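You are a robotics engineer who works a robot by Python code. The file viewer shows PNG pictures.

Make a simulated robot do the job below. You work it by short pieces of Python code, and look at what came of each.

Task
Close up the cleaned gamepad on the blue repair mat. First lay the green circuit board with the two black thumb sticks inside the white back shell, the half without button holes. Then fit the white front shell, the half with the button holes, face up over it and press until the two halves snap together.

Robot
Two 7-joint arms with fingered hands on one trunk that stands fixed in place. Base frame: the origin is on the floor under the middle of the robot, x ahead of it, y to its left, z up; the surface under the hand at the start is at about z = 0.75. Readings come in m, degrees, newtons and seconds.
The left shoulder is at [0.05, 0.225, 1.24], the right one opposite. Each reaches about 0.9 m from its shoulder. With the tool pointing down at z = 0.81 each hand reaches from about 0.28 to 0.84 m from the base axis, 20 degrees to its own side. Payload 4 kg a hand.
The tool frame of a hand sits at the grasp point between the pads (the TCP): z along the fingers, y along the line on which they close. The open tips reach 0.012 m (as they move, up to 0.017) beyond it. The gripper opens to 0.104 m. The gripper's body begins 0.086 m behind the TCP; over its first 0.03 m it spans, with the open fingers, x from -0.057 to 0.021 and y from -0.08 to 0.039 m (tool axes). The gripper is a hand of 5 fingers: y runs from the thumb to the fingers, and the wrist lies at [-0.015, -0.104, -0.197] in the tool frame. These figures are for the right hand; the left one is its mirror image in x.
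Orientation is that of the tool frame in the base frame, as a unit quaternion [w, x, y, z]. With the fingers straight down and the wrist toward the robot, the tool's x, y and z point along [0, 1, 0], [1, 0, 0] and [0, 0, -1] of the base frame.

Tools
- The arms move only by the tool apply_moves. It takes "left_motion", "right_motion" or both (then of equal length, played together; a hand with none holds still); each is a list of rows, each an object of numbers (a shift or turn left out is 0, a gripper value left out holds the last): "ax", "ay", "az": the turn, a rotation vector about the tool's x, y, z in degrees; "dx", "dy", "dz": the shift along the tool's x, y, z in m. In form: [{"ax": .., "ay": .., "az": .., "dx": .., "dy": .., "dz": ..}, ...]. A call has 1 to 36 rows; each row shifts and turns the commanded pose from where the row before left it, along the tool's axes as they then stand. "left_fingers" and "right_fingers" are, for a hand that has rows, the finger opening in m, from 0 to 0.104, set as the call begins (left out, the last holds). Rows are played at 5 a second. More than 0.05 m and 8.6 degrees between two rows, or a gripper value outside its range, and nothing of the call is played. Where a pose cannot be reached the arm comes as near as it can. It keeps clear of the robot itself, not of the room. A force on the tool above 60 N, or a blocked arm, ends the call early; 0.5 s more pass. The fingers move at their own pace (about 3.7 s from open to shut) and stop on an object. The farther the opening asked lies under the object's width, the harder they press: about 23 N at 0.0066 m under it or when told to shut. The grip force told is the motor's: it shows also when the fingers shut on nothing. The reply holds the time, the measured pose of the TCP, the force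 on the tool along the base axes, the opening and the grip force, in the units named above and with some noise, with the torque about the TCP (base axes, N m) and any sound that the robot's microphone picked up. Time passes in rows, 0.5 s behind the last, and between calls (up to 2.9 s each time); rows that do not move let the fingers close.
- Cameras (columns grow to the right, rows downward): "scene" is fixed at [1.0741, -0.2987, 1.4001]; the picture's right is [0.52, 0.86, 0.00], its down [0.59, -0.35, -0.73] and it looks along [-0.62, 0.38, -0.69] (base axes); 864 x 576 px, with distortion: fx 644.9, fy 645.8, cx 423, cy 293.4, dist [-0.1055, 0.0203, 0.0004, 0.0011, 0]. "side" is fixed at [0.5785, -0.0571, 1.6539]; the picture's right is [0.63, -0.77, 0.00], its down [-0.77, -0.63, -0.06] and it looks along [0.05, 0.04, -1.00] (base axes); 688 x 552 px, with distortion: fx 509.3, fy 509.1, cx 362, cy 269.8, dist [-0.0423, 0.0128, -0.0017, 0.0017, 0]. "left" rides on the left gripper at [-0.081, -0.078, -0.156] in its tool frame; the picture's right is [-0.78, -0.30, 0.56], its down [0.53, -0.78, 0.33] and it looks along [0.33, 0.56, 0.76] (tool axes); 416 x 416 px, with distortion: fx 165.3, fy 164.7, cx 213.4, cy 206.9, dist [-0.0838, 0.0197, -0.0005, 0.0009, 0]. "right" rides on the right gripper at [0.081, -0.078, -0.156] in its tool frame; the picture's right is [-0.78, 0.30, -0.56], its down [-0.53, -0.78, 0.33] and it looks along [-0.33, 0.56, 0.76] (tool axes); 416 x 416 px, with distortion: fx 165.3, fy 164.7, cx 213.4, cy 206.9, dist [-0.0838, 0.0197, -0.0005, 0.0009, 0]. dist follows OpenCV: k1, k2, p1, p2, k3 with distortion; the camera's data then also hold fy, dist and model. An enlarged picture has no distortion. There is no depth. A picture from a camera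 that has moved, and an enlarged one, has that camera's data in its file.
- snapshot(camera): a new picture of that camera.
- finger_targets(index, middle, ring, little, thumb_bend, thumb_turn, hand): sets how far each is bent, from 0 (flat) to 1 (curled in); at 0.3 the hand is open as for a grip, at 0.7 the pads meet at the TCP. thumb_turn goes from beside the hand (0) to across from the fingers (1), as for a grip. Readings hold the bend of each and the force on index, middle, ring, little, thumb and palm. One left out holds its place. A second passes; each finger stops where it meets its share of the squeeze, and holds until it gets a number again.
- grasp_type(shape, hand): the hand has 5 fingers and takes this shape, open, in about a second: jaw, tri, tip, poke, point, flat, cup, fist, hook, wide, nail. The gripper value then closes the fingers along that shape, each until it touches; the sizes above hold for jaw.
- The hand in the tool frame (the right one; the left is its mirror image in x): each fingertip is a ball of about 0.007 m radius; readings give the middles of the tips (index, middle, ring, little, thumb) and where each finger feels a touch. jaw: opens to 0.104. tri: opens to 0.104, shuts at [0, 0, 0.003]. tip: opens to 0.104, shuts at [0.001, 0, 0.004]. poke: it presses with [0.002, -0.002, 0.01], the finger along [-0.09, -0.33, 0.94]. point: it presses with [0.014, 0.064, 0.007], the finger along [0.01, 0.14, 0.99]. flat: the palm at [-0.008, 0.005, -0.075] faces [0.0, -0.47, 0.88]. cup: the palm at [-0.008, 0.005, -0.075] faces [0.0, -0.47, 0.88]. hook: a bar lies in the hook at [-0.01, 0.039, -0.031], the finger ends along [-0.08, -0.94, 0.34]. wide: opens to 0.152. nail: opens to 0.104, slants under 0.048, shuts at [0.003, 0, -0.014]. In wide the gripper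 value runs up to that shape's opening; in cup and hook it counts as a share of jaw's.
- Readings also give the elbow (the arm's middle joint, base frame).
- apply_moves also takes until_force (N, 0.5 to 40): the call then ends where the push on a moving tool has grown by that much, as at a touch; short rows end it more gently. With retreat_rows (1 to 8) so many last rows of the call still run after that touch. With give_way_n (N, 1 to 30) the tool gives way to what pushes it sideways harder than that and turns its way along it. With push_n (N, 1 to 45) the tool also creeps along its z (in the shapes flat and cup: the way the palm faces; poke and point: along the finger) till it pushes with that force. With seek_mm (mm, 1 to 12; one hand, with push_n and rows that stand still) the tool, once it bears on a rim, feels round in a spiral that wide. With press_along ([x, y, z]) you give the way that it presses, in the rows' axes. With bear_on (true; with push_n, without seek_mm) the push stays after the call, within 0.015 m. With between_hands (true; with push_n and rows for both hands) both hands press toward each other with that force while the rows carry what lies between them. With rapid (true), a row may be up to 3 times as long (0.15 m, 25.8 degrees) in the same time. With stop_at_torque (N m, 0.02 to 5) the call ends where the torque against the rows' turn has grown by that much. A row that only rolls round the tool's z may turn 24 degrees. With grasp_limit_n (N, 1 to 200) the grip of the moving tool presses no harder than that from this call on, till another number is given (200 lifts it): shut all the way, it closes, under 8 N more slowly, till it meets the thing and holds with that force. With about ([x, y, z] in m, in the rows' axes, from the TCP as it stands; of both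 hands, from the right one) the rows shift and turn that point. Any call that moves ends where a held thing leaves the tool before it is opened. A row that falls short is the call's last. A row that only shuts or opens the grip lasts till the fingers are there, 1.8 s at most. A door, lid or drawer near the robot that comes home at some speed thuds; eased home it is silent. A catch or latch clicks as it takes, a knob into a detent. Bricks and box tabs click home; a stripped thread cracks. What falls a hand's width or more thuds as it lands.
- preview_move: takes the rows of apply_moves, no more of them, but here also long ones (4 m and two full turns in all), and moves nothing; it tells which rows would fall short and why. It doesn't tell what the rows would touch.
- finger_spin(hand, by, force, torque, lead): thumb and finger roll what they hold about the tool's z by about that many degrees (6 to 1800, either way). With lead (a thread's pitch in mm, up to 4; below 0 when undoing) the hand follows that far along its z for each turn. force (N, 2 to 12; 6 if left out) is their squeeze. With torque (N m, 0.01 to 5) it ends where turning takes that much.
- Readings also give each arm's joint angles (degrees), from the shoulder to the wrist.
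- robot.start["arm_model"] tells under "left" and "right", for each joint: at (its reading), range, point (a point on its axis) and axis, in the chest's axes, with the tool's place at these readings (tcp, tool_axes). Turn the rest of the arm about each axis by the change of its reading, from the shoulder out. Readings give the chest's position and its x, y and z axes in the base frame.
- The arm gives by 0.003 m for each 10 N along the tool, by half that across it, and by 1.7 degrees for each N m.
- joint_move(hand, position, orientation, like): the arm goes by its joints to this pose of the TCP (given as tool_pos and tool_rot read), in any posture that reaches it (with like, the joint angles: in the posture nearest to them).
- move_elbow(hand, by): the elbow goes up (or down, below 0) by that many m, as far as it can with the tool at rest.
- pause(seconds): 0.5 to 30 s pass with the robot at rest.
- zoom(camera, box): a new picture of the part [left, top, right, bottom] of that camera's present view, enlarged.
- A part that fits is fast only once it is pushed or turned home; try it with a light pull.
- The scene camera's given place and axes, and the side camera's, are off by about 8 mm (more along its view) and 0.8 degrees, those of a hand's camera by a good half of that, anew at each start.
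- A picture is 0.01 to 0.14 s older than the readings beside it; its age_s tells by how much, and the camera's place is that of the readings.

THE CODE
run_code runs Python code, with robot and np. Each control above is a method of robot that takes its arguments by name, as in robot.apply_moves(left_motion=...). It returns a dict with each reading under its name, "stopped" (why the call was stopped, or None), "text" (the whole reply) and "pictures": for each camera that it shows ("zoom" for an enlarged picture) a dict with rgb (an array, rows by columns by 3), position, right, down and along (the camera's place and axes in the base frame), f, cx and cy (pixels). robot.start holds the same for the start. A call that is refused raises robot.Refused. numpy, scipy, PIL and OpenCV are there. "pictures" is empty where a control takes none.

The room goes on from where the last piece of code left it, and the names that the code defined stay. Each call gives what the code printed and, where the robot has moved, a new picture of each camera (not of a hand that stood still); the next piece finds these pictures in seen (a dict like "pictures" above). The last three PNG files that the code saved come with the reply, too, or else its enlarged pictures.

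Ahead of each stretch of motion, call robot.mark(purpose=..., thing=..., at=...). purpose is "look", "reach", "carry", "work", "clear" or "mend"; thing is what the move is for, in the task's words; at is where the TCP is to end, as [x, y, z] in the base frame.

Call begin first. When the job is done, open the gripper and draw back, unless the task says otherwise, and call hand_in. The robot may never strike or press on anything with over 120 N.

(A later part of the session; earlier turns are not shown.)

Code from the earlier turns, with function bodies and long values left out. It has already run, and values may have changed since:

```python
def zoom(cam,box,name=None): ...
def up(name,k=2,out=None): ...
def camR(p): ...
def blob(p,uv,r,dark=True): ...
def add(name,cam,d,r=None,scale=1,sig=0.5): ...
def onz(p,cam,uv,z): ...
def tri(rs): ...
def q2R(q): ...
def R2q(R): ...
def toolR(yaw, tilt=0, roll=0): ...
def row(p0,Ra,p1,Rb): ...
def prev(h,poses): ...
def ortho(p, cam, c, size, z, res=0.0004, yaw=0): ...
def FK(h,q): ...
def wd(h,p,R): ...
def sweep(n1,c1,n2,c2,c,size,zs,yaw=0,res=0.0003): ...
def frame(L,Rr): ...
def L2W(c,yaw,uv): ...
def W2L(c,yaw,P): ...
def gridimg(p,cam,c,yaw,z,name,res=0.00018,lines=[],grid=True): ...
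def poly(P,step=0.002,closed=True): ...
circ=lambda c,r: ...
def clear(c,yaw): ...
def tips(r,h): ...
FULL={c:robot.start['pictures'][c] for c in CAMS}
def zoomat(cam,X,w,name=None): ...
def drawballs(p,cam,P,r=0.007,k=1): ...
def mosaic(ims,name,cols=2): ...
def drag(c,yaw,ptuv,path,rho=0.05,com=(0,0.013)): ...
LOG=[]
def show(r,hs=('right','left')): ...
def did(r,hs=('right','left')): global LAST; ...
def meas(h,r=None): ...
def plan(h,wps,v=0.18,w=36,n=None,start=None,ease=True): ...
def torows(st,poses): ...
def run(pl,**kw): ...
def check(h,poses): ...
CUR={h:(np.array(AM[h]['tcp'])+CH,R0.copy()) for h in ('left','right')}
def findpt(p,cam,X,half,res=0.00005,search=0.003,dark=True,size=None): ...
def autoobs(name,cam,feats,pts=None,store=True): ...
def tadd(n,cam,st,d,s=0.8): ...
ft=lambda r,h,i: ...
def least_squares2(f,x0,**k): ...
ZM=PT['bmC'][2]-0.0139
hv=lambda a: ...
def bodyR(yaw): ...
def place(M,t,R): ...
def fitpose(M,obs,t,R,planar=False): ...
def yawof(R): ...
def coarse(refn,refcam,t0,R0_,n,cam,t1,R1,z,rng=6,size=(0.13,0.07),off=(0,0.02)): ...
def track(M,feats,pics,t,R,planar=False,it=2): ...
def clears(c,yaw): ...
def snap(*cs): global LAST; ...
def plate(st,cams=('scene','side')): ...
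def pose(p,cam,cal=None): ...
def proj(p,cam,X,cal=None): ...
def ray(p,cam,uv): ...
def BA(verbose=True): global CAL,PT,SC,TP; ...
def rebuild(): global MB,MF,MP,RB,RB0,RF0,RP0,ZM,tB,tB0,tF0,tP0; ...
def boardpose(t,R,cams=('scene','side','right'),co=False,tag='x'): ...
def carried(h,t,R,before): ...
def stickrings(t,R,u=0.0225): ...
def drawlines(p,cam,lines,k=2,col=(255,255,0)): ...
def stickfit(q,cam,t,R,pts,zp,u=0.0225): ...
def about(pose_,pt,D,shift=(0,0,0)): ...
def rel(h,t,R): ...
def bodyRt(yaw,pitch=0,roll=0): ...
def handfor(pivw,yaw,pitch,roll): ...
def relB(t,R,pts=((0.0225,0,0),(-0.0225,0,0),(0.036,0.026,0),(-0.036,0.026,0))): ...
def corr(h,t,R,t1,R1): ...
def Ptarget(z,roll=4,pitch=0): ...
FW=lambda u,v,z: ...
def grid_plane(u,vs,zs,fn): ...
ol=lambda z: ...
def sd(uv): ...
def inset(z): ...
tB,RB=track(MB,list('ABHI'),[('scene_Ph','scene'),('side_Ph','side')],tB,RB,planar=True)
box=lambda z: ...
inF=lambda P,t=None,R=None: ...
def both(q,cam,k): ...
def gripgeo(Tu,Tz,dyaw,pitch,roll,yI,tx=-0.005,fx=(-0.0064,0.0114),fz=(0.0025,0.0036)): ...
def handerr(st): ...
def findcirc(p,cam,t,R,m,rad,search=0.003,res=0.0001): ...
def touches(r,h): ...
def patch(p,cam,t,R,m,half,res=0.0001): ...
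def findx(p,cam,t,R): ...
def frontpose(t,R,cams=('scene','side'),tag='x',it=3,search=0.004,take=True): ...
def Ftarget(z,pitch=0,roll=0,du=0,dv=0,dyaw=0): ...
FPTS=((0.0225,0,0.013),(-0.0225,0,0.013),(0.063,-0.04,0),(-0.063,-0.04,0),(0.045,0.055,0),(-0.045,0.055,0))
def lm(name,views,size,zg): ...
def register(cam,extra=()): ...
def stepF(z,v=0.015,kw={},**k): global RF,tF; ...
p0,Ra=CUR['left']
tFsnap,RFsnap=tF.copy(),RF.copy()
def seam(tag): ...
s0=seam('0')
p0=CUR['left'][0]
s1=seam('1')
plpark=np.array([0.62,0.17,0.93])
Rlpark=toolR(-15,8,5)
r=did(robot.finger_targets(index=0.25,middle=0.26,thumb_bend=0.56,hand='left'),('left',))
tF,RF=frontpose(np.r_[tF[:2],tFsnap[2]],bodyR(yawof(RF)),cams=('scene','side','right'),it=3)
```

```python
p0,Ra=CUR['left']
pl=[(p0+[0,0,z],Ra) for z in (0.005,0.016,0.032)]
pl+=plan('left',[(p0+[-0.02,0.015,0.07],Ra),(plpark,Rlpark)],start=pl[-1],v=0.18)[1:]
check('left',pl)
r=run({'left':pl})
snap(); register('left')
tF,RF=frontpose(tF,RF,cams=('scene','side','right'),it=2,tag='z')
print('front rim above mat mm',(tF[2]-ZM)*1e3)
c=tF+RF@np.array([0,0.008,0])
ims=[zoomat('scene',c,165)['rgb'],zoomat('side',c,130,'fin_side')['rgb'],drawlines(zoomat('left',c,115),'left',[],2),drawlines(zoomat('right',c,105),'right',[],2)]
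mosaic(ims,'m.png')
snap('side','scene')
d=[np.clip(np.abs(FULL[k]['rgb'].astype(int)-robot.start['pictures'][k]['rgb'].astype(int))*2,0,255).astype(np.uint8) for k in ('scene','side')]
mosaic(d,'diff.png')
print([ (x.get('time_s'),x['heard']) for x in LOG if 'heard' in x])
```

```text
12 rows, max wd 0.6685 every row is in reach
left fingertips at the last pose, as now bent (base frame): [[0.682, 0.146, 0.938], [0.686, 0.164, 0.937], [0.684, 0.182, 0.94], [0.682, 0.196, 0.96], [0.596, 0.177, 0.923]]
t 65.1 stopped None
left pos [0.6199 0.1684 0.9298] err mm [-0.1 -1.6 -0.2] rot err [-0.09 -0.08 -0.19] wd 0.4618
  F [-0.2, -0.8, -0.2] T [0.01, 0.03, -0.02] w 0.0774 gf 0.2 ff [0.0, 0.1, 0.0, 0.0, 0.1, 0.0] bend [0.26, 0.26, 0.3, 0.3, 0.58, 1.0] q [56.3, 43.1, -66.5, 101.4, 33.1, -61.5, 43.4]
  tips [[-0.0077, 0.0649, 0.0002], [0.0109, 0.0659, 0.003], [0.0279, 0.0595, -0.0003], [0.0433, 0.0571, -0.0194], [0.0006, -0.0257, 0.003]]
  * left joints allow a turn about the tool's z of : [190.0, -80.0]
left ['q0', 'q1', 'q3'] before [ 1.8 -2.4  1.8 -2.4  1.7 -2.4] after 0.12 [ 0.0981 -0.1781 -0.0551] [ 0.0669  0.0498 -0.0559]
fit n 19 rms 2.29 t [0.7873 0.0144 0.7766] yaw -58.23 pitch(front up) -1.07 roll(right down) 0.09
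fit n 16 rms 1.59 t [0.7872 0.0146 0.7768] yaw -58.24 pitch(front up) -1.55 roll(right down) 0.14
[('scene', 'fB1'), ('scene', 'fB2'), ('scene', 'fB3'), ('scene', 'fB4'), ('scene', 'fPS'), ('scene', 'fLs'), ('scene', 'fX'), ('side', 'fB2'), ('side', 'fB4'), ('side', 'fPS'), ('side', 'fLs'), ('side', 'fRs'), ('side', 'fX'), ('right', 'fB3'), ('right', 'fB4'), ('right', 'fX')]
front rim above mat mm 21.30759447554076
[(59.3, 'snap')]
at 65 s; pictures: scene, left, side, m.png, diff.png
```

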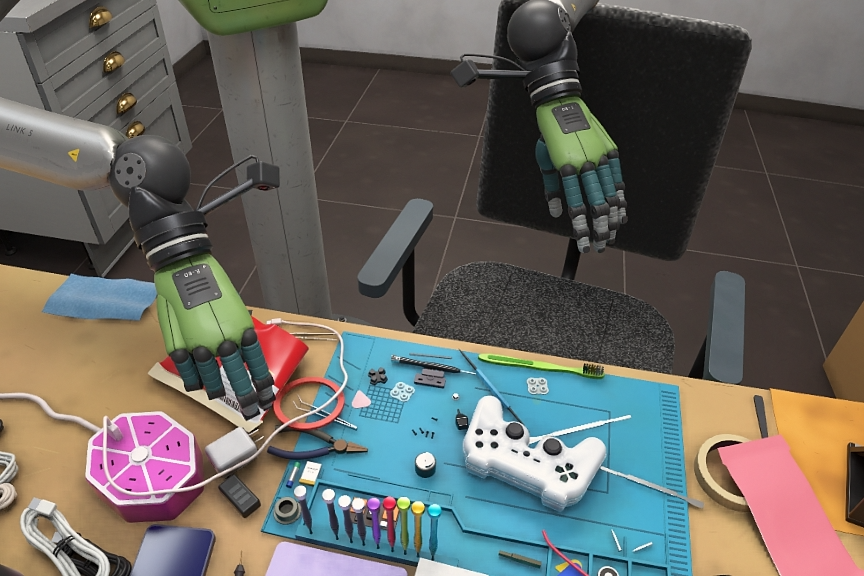

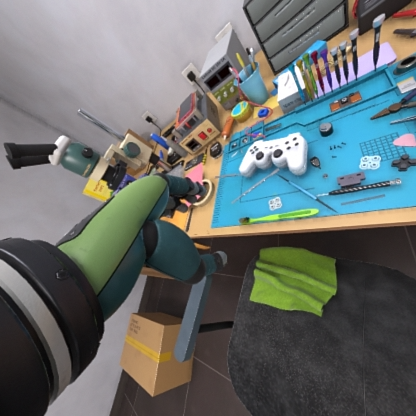

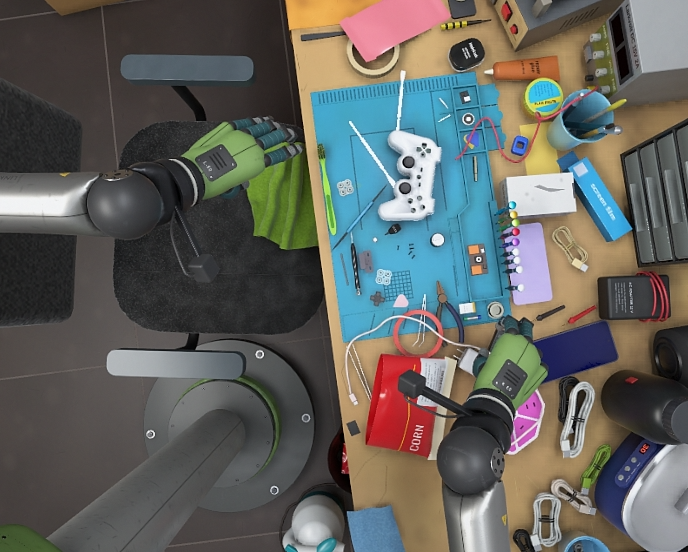

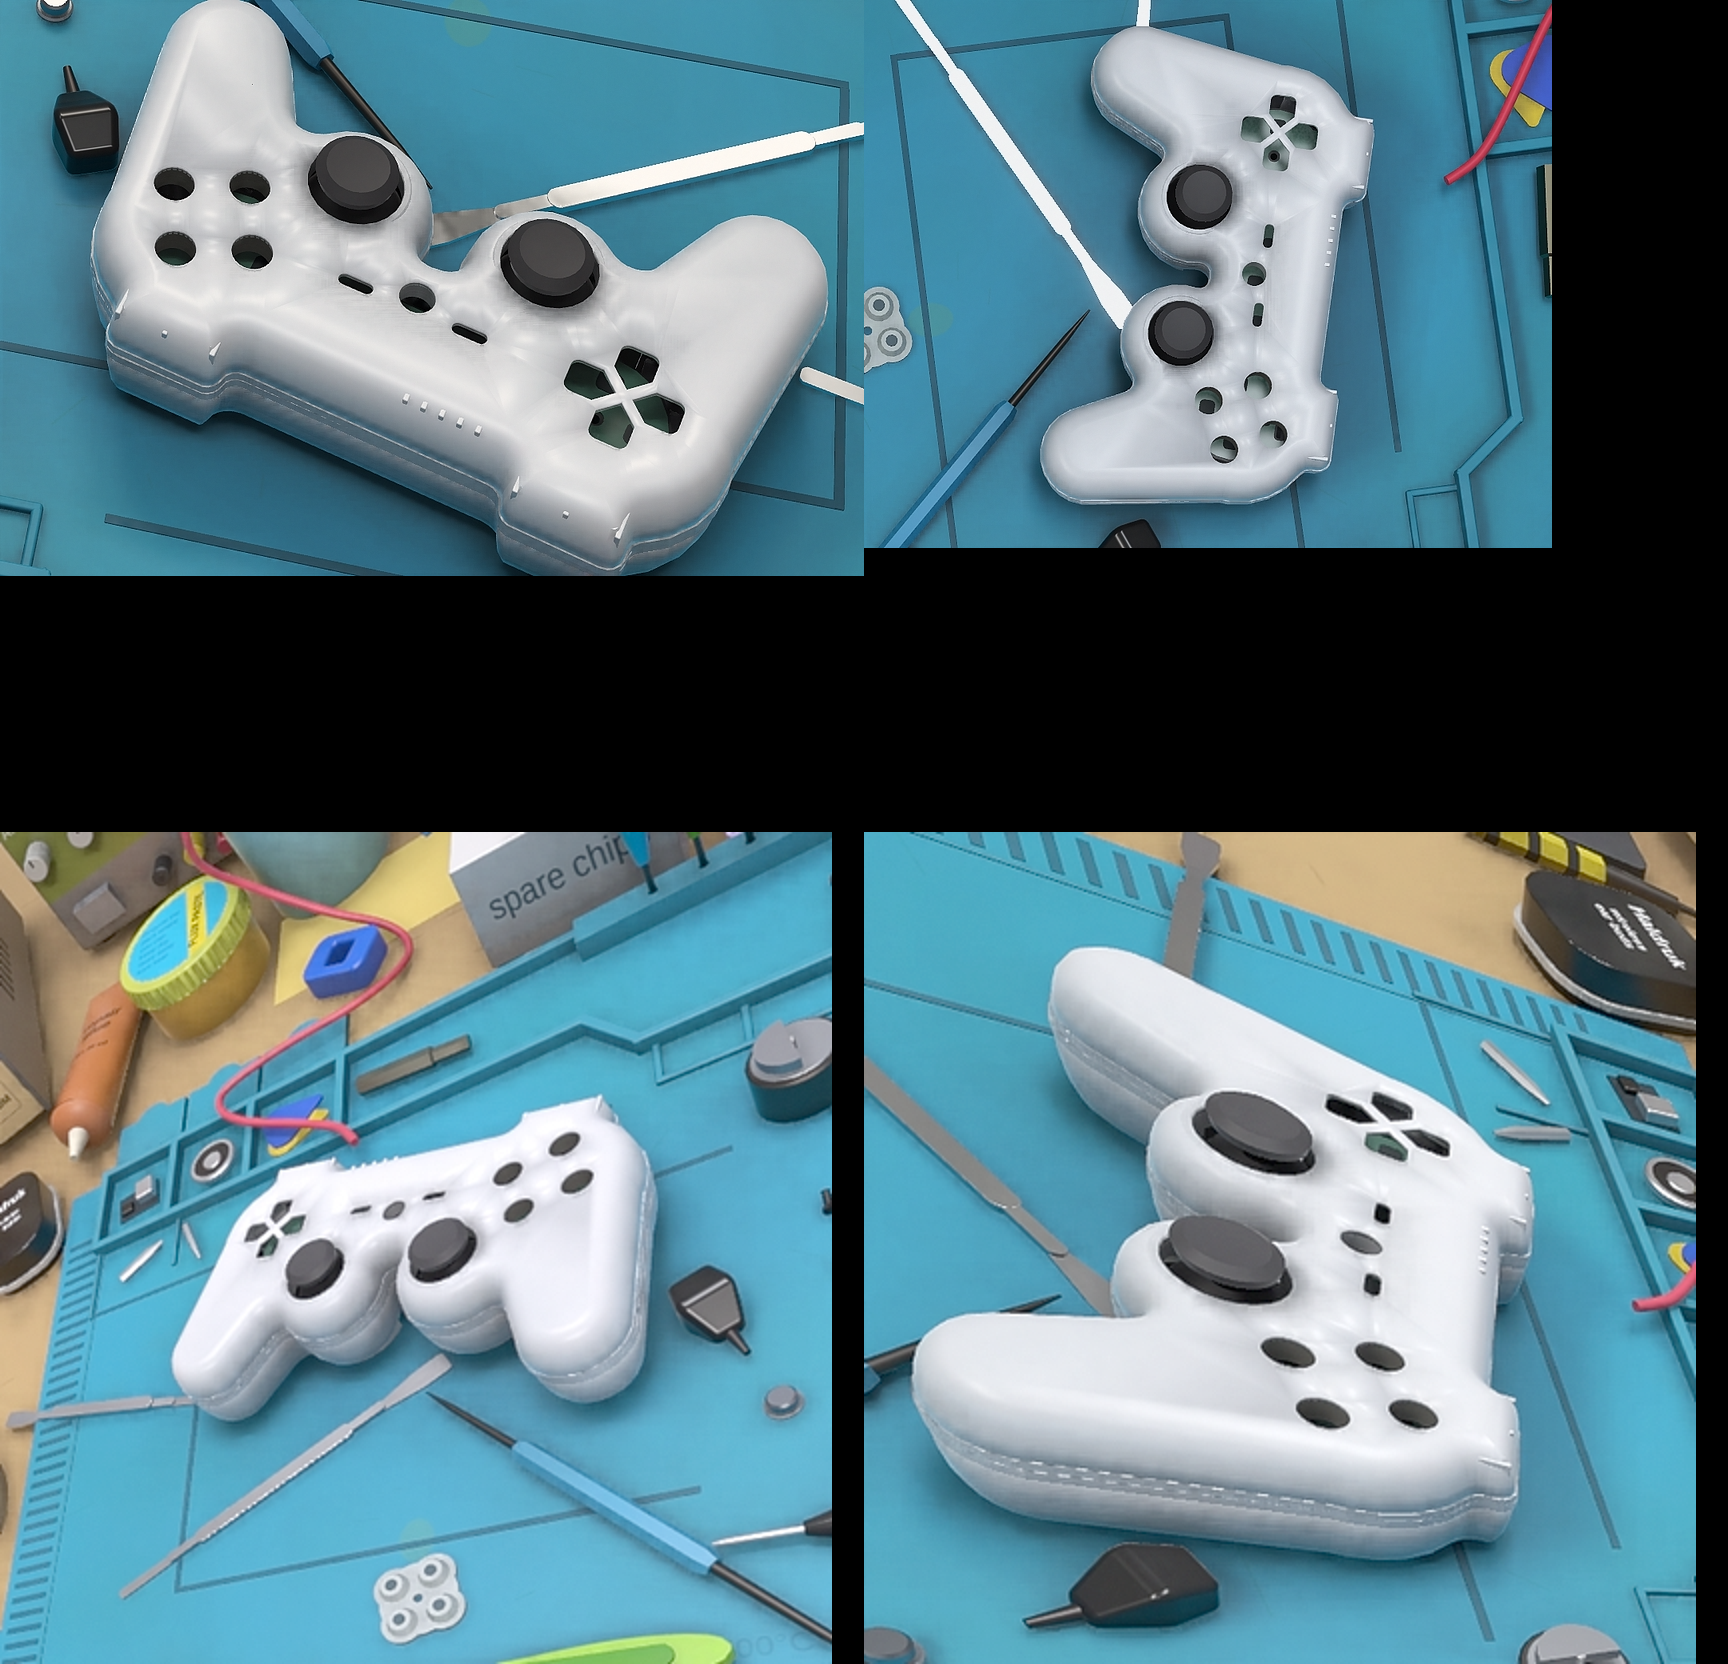

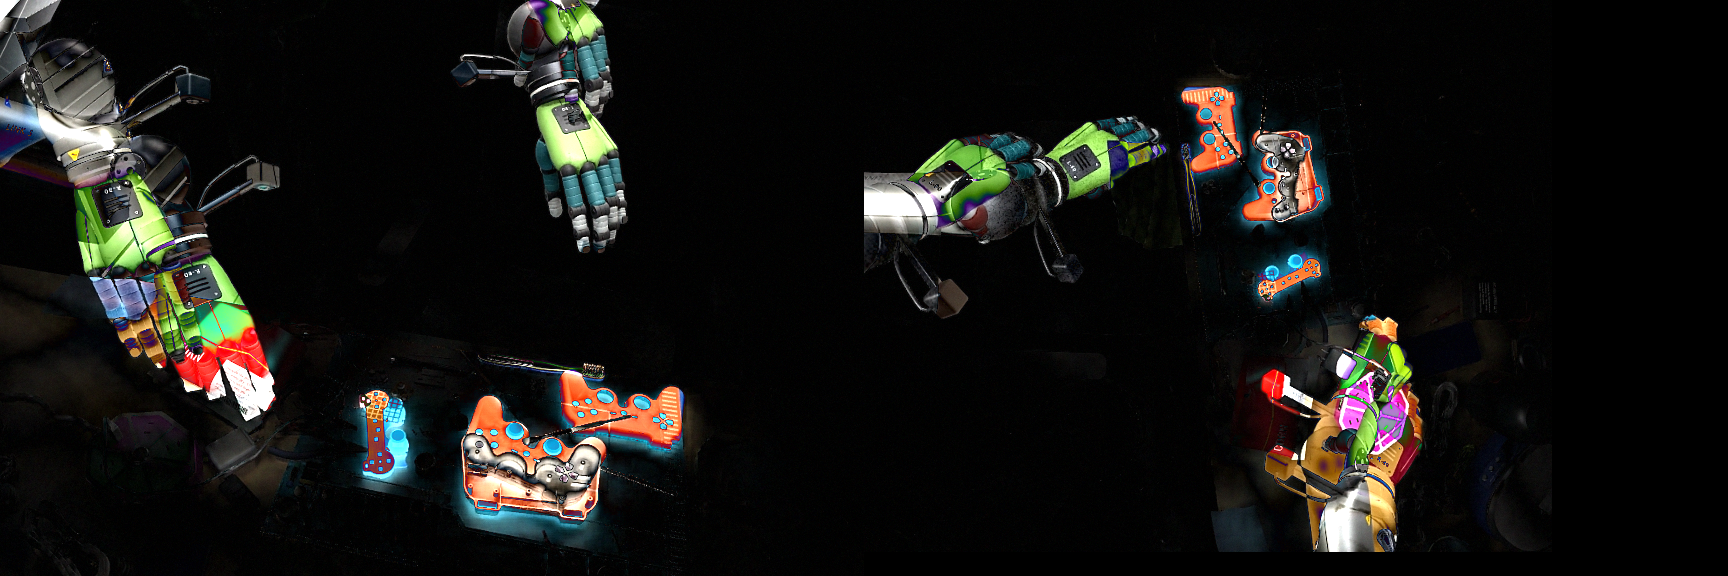

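Request:
hand_in()

```text
Handed in.
```

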